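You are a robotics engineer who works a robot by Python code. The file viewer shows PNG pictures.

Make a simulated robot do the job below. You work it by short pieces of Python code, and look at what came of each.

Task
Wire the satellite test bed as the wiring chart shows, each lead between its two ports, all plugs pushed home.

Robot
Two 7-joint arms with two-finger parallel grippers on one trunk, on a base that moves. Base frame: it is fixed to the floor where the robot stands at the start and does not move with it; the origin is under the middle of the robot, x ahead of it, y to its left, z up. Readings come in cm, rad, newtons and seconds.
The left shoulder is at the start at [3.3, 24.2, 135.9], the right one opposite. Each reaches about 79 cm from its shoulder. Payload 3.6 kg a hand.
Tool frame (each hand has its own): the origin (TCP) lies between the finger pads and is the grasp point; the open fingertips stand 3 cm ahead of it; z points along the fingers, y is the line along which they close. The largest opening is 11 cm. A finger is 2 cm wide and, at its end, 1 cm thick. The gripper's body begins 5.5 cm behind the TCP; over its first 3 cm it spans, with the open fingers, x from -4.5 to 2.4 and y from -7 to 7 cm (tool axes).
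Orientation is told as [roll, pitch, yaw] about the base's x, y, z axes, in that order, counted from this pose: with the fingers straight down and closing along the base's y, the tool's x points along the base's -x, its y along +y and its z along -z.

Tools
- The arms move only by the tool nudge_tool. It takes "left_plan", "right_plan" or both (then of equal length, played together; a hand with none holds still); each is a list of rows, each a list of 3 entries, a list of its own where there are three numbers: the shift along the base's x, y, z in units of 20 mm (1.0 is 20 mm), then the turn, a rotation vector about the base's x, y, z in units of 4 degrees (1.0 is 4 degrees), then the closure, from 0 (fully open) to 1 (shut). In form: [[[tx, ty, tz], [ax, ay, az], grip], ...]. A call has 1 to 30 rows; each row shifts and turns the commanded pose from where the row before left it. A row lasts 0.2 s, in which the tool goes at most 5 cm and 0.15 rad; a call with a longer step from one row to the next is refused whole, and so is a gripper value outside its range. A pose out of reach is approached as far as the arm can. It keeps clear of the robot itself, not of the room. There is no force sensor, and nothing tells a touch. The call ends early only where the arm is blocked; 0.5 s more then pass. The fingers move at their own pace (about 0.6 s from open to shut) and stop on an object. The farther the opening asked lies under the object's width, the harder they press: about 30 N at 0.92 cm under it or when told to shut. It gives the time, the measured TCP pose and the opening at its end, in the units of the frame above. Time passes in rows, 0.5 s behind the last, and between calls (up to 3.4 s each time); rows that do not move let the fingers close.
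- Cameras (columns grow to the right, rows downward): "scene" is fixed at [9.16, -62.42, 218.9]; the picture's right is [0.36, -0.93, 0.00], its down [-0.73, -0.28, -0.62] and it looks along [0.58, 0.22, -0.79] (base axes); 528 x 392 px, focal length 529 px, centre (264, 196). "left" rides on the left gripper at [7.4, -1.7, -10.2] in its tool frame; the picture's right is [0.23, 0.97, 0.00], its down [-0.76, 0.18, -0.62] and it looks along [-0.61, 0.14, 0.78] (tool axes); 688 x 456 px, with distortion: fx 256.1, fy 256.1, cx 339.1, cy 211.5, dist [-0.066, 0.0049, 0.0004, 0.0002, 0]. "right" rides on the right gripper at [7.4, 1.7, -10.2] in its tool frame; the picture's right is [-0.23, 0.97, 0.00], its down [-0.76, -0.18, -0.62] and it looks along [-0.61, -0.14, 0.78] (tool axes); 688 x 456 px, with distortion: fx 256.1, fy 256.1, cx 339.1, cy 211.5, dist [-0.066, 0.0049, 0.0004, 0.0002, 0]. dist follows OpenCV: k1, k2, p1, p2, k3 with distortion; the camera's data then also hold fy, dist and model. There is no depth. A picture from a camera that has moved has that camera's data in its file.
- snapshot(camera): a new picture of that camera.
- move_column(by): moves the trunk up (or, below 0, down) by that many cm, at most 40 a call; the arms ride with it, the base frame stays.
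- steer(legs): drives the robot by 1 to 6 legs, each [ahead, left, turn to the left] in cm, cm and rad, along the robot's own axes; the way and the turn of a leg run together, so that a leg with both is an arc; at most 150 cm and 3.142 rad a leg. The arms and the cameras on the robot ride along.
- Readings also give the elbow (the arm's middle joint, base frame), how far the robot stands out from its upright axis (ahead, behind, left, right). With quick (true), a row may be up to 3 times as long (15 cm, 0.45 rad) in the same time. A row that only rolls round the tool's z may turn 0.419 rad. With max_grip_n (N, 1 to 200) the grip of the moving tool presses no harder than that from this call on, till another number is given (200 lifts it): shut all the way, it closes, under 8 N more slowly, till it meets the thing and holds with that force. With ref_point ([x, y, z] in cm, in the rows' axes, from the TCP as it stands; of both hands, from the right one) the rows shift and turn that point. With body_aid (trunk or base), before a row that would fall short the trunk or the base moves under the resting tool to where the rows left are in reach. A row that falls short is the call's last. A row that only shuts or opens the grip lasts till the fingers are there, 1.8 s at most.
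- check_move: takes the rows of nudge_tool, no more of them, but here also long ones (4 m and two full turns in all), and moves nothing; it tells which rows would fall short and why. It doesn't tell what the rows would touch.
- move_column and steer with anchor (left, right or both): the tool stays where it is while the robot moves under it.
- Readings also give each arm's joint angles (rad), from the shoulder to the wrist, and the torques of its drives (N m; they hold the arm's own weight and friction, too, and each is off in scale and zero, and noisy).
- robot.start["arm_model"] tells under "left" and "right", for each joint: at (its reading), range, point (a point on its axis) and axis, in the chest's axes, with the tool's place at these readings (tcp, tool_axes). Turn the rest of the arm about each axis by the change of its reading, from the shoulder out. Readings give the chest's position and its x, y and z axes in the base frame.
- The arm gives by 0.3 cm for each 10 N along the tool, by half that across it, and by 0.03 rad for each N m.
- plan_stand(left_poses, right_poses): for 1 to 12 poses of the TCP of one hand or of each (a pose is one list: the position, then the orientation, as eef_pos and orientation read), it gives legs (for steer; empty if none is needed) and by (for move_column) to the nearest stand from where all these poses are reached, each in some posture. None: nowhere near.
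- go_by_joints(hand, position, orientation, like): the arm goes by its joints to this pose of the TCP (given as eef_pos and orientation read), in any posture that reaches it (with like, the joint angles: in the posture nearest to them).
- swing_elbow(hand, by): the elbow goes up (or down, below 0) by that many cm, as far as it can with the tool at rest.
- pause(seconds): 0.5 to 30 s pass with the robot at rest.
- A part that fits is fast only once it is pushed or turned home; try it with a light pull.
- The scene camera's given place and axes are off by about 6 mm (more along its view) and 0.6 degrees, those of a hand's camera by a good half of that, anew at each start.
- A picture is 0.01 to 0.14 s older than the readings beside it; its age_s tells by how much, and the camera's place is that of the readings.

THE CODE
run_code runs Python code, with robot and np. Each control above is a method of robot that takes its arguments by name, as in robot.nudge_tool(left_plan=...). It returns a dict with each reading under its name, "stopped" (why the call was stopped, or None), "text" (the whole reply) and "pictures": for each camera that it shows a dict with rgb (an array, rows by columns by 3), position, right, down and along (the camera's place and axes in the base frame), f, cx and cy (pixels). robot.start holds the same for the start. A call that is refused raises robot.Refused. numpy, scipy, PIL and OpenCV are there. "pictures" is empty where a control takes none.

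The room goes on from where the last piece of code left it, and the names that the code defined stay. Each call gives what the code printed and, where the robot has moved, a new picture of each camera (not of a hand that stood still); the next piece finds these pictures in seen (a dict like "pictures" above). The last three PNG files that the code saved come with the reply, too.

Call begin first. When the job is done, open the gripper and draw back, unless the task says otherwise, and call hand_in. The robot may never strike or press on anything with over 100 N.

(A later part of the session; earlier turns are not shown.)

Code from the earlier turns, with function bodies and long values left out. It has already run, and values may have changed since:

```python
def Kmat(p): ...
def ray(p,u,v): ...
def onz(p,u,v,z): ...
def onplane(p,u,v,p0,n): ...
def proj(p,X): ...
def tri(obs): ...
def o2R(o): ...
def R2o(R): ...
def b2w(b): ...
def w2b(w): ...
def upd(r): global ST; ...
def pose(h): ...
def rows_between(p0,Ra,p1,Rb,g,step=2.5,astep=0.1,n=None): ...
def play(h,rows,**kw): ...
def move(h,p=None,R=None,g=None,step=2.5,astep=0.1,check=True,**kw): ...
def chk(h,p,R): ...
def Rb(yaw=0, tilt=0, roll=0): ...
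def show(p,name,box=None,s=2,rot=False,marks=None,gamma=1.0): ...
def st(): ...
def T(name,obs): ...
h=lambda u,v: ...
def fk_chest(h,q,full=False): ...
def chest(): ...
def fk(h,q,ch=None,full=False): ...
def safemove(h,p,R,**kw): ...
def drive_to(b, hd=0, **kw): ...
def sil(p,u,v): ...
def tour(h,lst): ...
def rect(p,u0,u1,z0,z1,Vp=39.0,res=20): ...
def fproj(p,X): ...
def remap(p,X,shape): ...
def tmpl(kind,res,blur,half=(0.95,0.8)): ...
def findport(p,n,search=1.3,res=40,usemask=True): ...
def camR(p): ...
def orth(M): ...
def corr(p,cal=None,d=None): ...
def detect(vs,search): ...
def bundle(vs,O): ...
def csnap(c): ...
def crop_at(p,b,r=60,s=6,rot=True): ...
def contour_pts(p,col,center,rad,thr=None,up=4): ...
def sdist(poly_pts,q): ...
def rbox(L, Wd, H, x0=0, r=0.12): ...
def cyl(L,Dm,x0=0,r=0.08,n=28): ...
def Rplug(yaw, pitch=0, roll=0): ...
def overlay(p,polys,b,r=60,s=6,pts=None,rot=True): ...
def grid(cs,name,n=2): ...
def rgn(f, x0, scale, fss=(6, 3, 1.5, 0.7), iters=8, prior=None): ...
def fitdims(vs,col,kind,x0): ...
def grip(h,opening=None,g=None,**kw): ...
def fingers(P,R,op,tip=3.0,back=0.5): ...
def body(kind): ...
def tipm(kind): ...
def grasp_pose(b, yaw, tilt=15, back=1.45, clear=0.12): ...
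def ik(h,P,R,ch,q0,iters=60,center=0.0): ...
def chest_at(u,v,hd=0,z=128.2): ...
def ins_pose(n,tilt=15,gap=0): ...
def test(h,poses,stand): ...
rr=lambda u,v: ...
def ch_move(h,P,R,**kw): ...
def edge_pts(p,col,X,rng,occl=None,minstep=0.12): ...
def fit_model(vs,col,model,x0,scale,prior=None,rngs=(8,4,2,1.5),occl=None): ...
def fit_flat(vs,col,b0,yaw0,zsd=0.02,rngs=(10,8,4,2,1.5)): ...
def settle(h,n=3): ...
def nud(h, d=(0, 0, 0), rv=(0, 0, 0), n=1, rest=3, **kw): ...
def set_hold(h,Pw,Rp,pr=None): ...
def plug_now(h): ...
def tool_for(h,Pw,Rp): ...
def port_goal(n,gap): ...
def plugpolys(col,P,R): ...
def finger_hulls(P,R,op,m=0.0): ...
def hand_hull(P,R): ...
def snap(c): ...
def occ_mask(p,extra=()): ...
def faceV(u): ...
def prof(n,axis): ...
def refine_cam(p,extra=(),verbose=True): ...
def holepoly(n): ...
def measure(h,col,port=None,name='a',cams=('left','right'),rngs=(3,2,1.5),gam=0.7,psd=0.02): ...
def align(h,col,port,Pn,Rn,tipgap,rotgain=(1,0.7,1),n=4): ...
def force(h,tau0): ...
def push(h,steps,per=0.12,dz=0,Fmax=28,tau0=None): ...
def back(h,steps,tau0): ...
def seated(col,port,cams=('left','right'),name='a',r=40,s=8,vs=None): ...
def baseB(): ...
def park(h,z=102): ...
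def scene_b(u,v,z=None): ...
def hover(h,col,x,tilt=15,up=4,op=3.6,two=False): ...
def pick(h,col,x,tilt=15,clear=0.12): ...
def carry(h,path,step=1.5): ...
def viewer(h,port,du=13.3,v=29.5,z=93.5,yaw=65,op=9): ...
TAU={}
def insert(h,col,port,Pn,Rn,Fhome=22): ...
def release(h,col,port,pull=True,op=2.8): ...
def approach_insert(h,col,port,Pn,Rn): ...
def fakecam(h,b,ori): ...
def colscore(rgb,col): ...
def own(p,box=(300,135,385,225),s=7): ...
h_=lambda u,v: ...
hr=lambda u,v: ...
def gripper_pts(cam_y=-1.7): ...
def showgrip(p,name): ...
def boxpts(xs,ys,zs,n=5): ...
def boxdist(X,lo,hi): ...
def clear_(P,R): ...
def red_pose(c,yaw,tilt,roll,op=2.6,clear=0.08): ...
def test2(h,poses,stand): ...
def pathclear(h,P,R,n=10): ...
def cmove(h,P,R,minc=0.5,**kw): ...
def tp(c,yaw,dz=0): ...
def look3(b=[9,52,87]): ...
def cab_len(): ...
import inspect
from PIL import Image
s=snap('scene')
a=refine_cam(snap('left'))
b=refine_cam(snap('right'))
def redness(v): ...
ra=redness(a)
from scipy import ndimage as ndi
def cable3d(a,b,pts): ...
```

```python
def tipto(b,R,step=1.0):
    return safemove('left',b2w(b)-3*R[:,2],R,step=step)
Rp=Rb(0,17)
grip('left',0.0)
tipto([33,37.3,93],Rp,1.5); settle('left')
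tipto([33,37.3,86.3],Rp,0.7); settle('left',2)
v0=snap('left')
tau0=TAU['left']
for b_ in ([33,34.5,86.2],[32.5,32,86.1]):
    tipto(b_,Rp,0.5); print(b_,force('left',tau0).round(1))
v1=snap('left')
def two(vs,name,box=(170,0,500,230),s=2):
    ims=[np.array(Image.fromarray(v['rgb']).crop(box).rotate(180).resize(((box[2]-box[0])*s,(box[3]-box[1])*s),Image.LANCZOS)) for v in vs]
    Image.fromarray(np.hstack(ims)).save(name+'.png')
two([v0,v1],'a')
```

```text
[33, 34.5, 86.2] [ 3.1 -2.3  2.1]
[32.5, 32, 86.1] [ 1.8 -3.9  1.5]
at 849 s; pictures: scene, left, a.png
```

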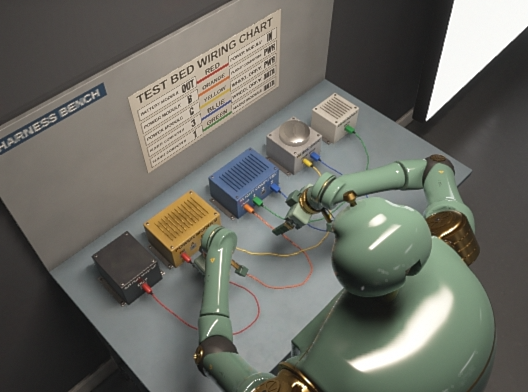

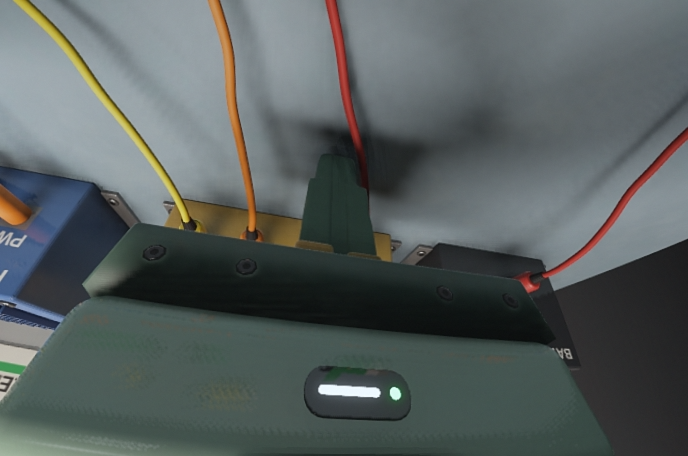

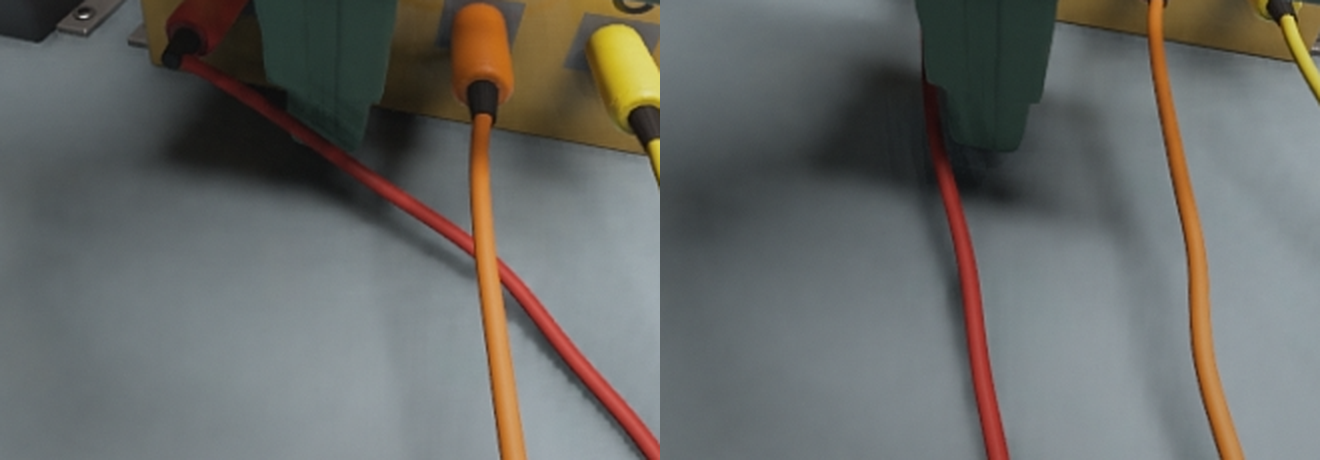

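```python
for b_ in ([31.2,31.0,86.1],[29.8,30.6,86.1]):
    tipto(b_,Rp,0.5); print(b_,force('left',tau0).round(1))
r1=snap('right')
tipto([32,31,86.4],Rp,0.5)
tipto([32,31,93],Rp,1.0)
safemove('left',b2w([31,34,101]),Rb(0,15)); grip('left',9); settle('left')
a=snap('left'); show(a,'a',box=(120,0,560,240),s=2.5,rot=True)
two([r1,snap('right')],'b',box=(380,0,640,220),s=2)
```

```text
[31.2, 31.0, 86.1] [ 2.6 -2.2  0.9]
[29.8, 30.6, 86.1] [ 2.5 -1.6 -0. ]
at 858 s; pictures: scene, left, a.png, b.png
```

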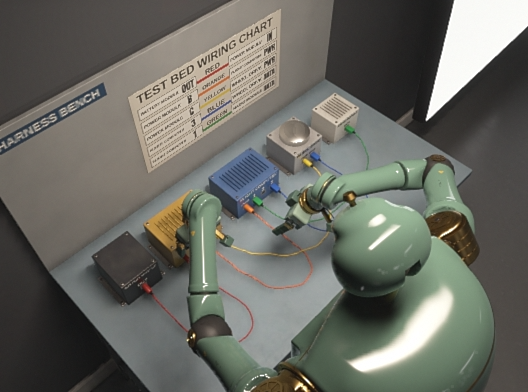

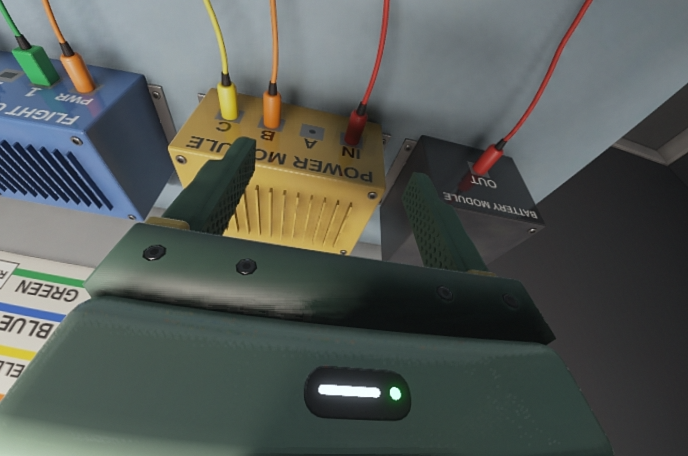

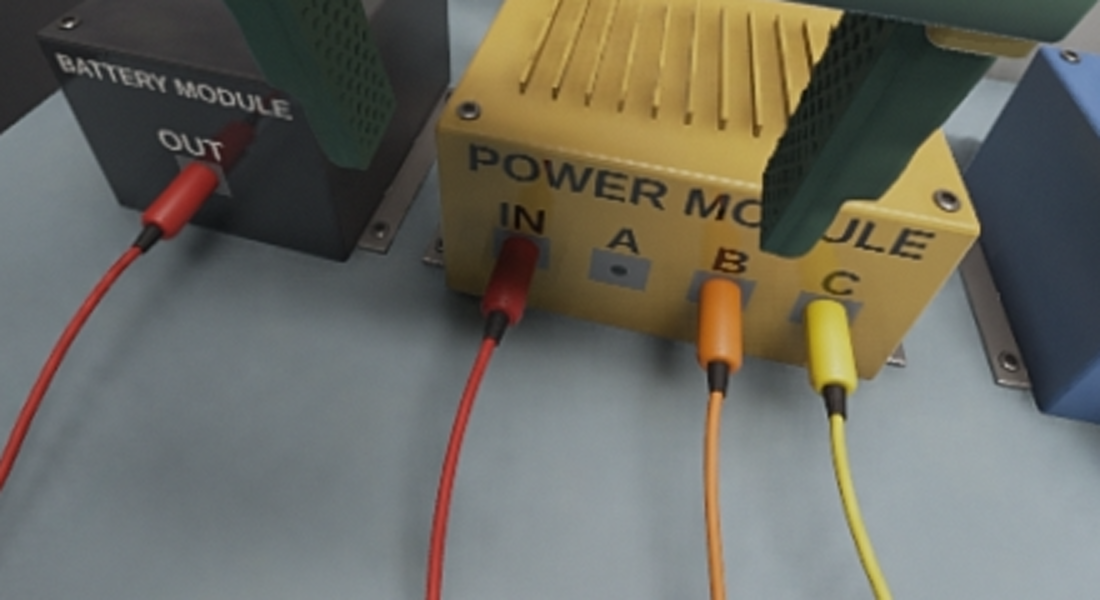

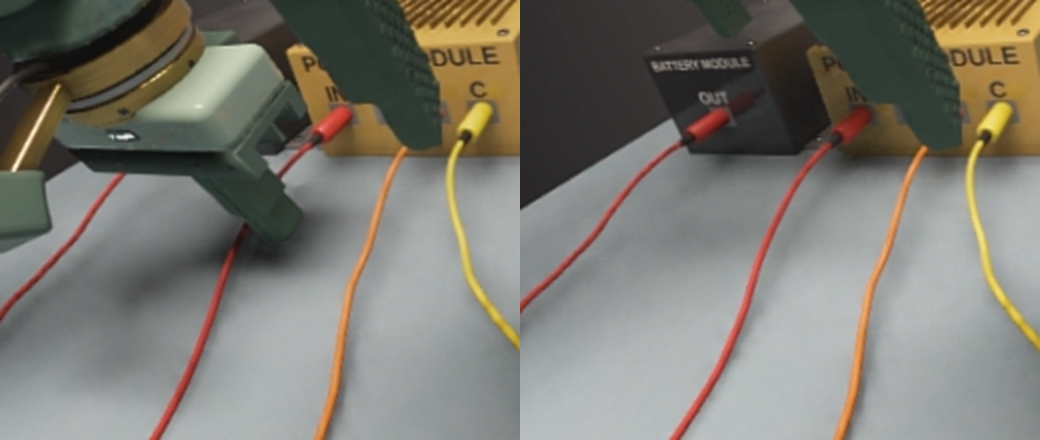

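```python
raws=[]
def look(h,u,items,yaw=0,v=35,z=98.5):
    if safemove(h,b2w([u,v,z]),Rb(yaw,15)) is None: return
    settle(h); vs=[refine_cam(snap(h))]
    for col,port in items:
        x_,raw=seated(col,port,name=None,r=36,s=5,vs=vs); raws.append(raw[0])
look('left',16,[('red','OUT')])
look('left',29.5,[('red','IN')])
look('left',38.3,[('orange','B'),('yellow','C')])
park('left')
safemove('right',b2w([56,31,102]),Rb(0,15))
look('right',55.5,[('orange','FPWR'),('green','F1')])
look('right',64.5,[('blue','F3')])
grid(raws+[raws[-1]*0] if isinstance(raws[-1],np.ndarray) else raws,'a',4); st()
```

```text
left 14 patches d [-0.01   0.035 -0.076 -0.003  0.001  0.   ] res px 0.22 ['A']
OUT red front-port [ 0.03  0.08 -0.02] rot [ 0.  -0.2 -0.2] n [80] med 0.22
left 15 patches d [-0.012  0.08  -0.108 -0.001  0.002  0.   ] res px 0.19 ['A']
IN red front-port [ 0.02  0.04 -0.01] rot [-0.   0.  -0.2] n [80] med 0.15
left 22 patches d [-0.007 -0.041  0.019  0.     0.002 -0.   ] res px 0.22 ['A', 'F2']
B orange front-port [ 0.01 -0.03  0.01] rot [-0.1  0.8  0.1] n [79] med 0.15
C yellow front-port [ 0.    0.07 -0.02] rot [0.  0.2 0. ] n [80] med 0.17
right 21 patches d [ 0.04   0.     0.043 -0.002  0.001  0.   ] res px 0.17 ['A', 'F2']
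FPWR orange front-port [-0.01  0.01  0.05] rot [ 0.  -0.5  0.3] n [80] med 0.19
F1 green front-port [-0.01  0.01 -0.03] rot [-0.5 -0.7 -0. ] n [90] med 0.24
right 20 patches d [-0.052 -0.093 -0.039  0.001 -0.     0.001] res px 0.24 ['F2']
F3 blue front-port [-0.02 -0.08 -0.03] rot [0.3 1.7 0.3] n [60] med 0.28
left B [ 13.281  21.713 102.23 ] ori [ -0.2 -31.5  46.2] open 9.0 q [0.391, 0.522, -0.367, 2.239, 1.278, -2.108, 1.052] elbow [ -5.617  -6.328 102.48 ]
right B [64.453 34.995 98.53 ] ori [ -0.1 -15.   66.2] open 9.02 q [1.098, 0.763, -1.054, 1.422, 1.539, -1.677, 1.065] elbow [ 76.992   4.104 116.78 ]
base B [ 33.374 -22.31    0.   ] hd 0.29121689663625794 chest [ 33.421 -19.564 128.26 ] [0.4027, 0.9122, -0.0762] out [60.0, 30.3, 45.9, 51.5] [-39.5, 36.8] t 873.9
at 874 s; pictures: scene, right, left, a.png
```

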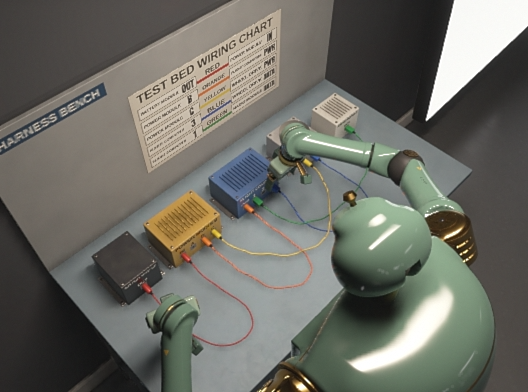

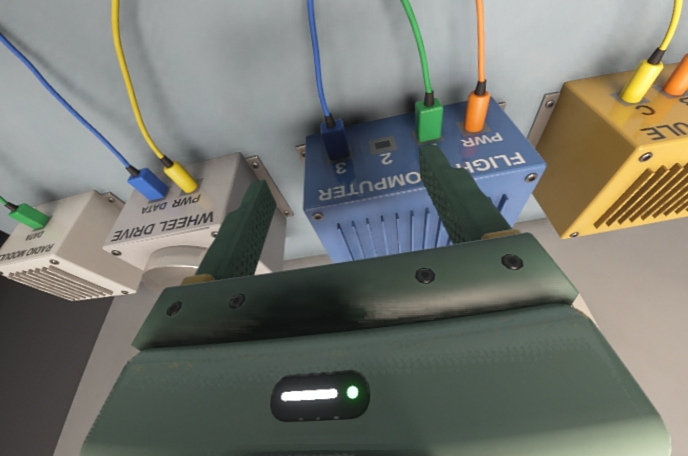

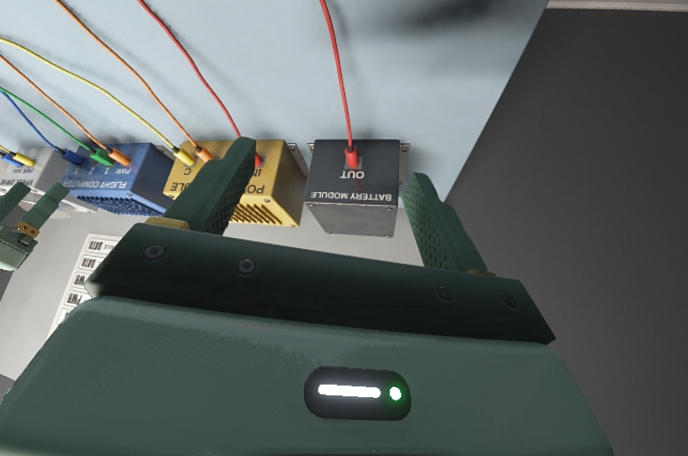

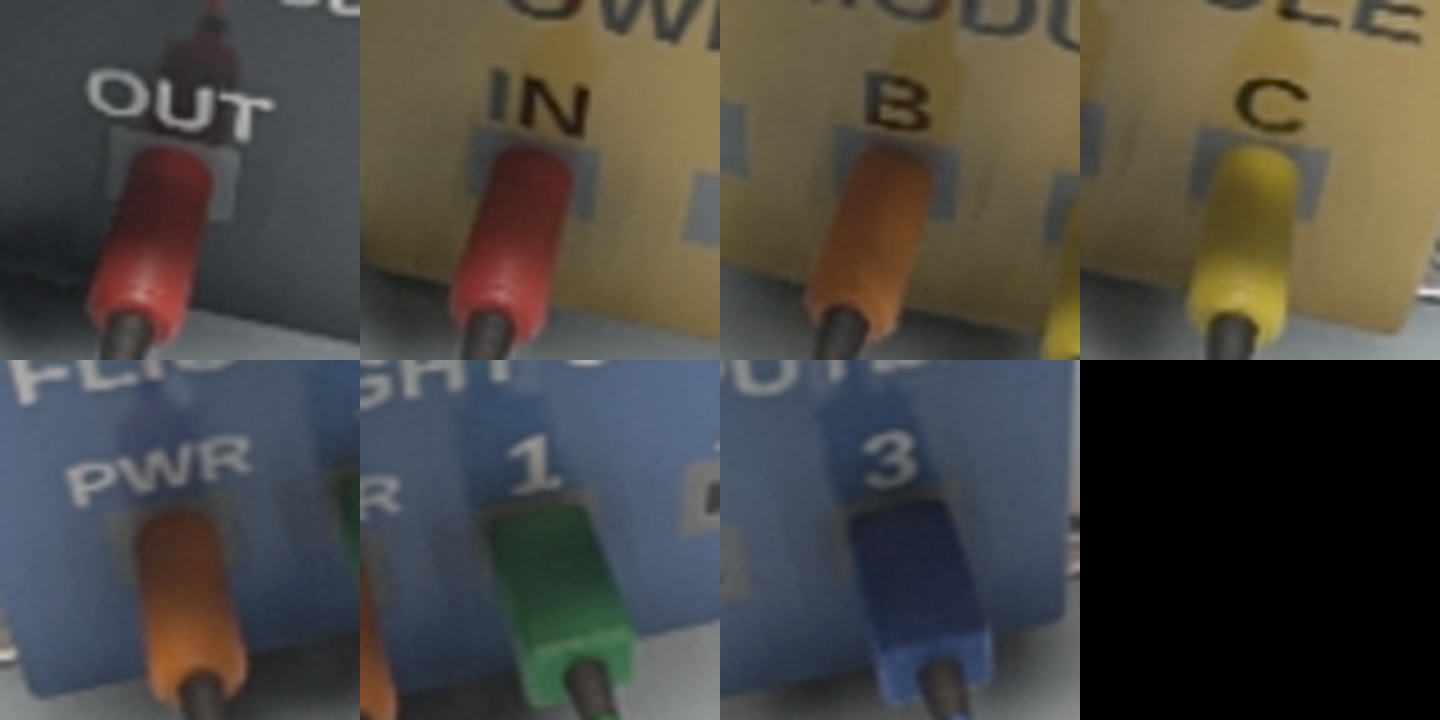

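```python
raws=[]
safemove('right',b2w([72,32,101]),Rb(0,15))
look('right',81.8,[('yellow','WPWR'),('blue','WDATA')],v=34,z=99)
v1=snap('right')
print(chk('right',b2w([98,32,99]),Rb(-25,20)))
if safemove('right',b2w([98,32,99]),Rb(-25,20)) is not None:
    settle('right'); vs=[refine_cam(snap('right'))]
    x_,raw=seated('green','RDATA',name=None,r=36,s=5,vs=vs); raws.append(raw[0])
grid(raws,'a',len(raws)); st()
```

```text
right 19 patches d [-0.032  0.016 -0.061 -0.     0.002 -0.   ] res px 0.27 ['F2']
WPWR yellow front-port [-0.01  0.08  0.02] rot [-0.  -0.9  0.4] n [75] med 0.11
WDATA blue front-port [-0.04 -0.07  0.03] rot [-0.3 -1.1  0.4] n [86] med 0.2
every row is in reach
right 10 patches d [-0.101  0.051 -0.059  0.002  0.001 -0.001] res px 0.13 []
RDATA green front-port [ 0.02 -0.01 -0.  ] rot [-0.2 -0.3 -0.1] n [79] med 0.16
left B [ 13.29   21.717 102.23 ] ori [ -0.2 -31.5  46.2] open 9.0 q [0.391, 0.522, -0.367, 2.239, 1.278, -2.108, 1.052] elbow [ -5.617  -6.328 102.48 ]
right B [97.965 31.985 99.12 ] ori [  0.1 -20.   40.7] open 9.02 q [1.115, 0.963, -0.829, 0.67, 1.536, -1.377, 0.447] elbow [ 81.619   0.472 119.78 ]
base B [ 33.374 -22.31    0.   ] hd 0.29121689663625794 chest [ 33.425 -19.573 128.26 ] [0.4027, 0.9122, -0.0762] out [58.1, 30.3, 45.9, 70.7] [-39.5, 36.8] t 879.9
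at 880 s; pictures: scene, right, a.png
```

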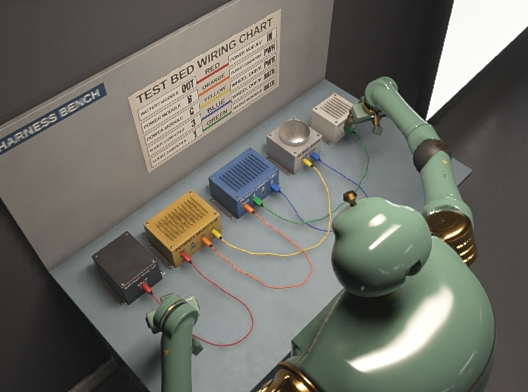

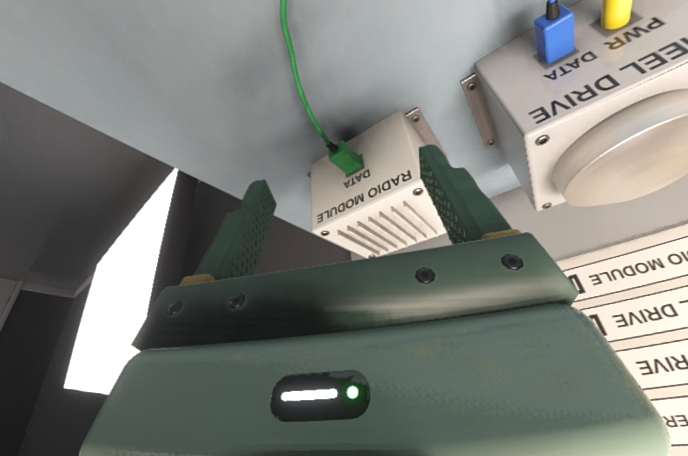

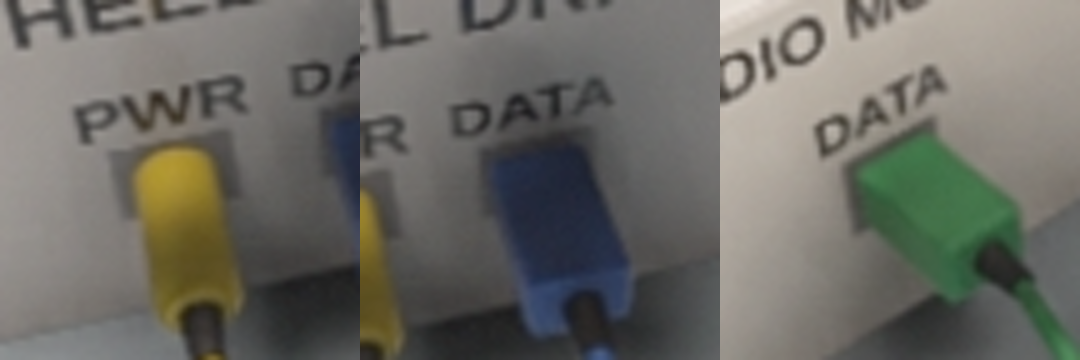

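```python
safemove('right',b2w([78,26,104]),Rb(0,25))
park('right')
grip('left',g=0.0); grip('right',g=0.0)
upd(robot.move_column(by=10))
print('start in bench frame',w2b(np.zeros(3)))
r=upd(robot.steer(legs=[[-15,0,0]])); print(r['stopped'])
upd(robot.pause(seconds=3)); st()
s=snap('scene'); Image.fromarray(s['rgb']).crop((70,0,470,370)).resize((1200,1110),Image.LANCZOS).save('a.png')
```

```text
move err right [ 0.16  -0.303  0.07 ] 0.15
start in bench frame [-44.422  20.717   0.   ]
None
left B [ 13.335   6.817 112.19 ] ori [ -0.2 -31.5  46. ] open 10.98 q [0.625, 0.81, -0.744, 2.173, 1.274, -1.754, 1.154] elbow [-12.    -19.602 120.07 ]
right B [ 53.535   6.632 111.91 ] ori [  0.  -32.1  86.6] open 10.98 q [0.805, 0.934, -1.0, 2.19, 1.23, -1.567, 1.215] elbow [ 81.202 -18.53  124.52 ]
base B [ 33.458 -37.324   0.   ] hd 0.2339211171231692 chest [ 33.473 -36.103 138.14 ] [0.4036, 0.9144, -0.0297] out [48.5, 31.6, 52.9, 55.0] [-49.5, 26.8] t 892.7
at 893 s; pictures: scene, right, left, a.png
```

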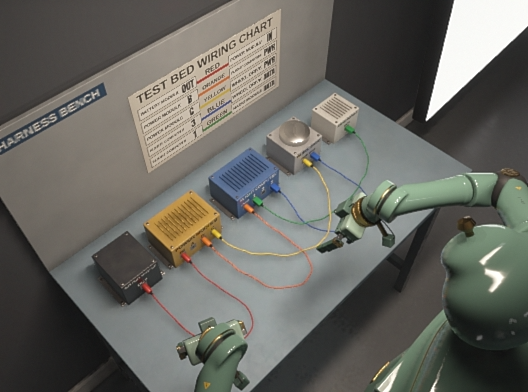

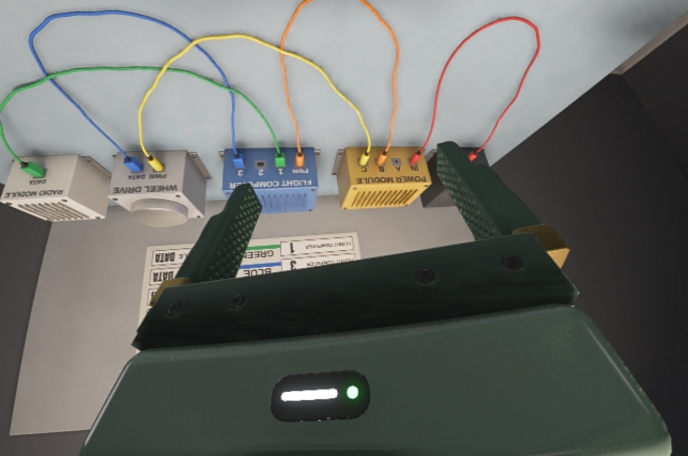

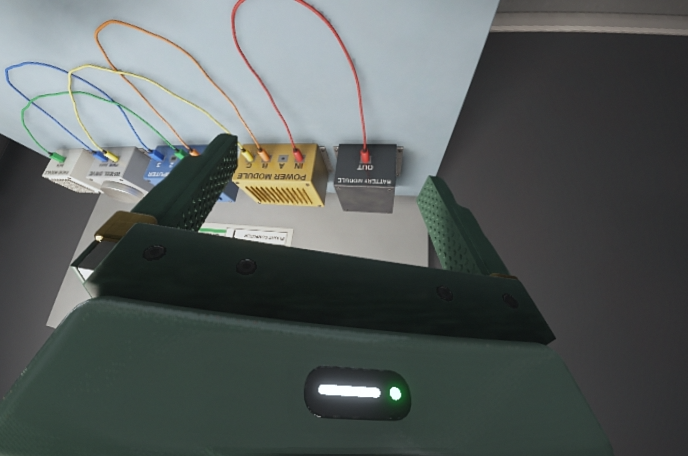

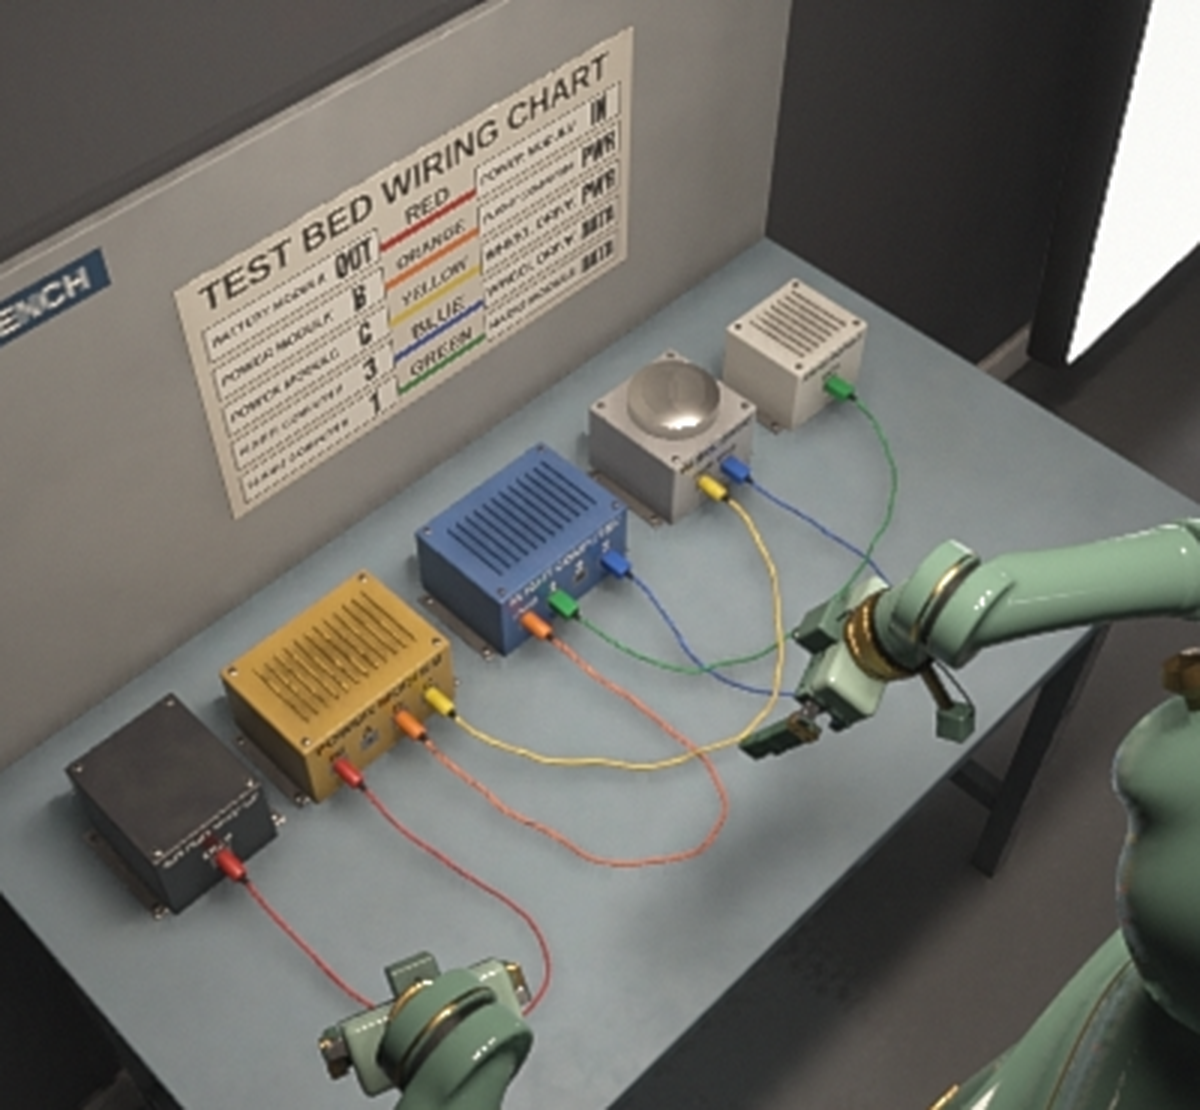

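Request:
hand_in()

```text
Handed in.
```

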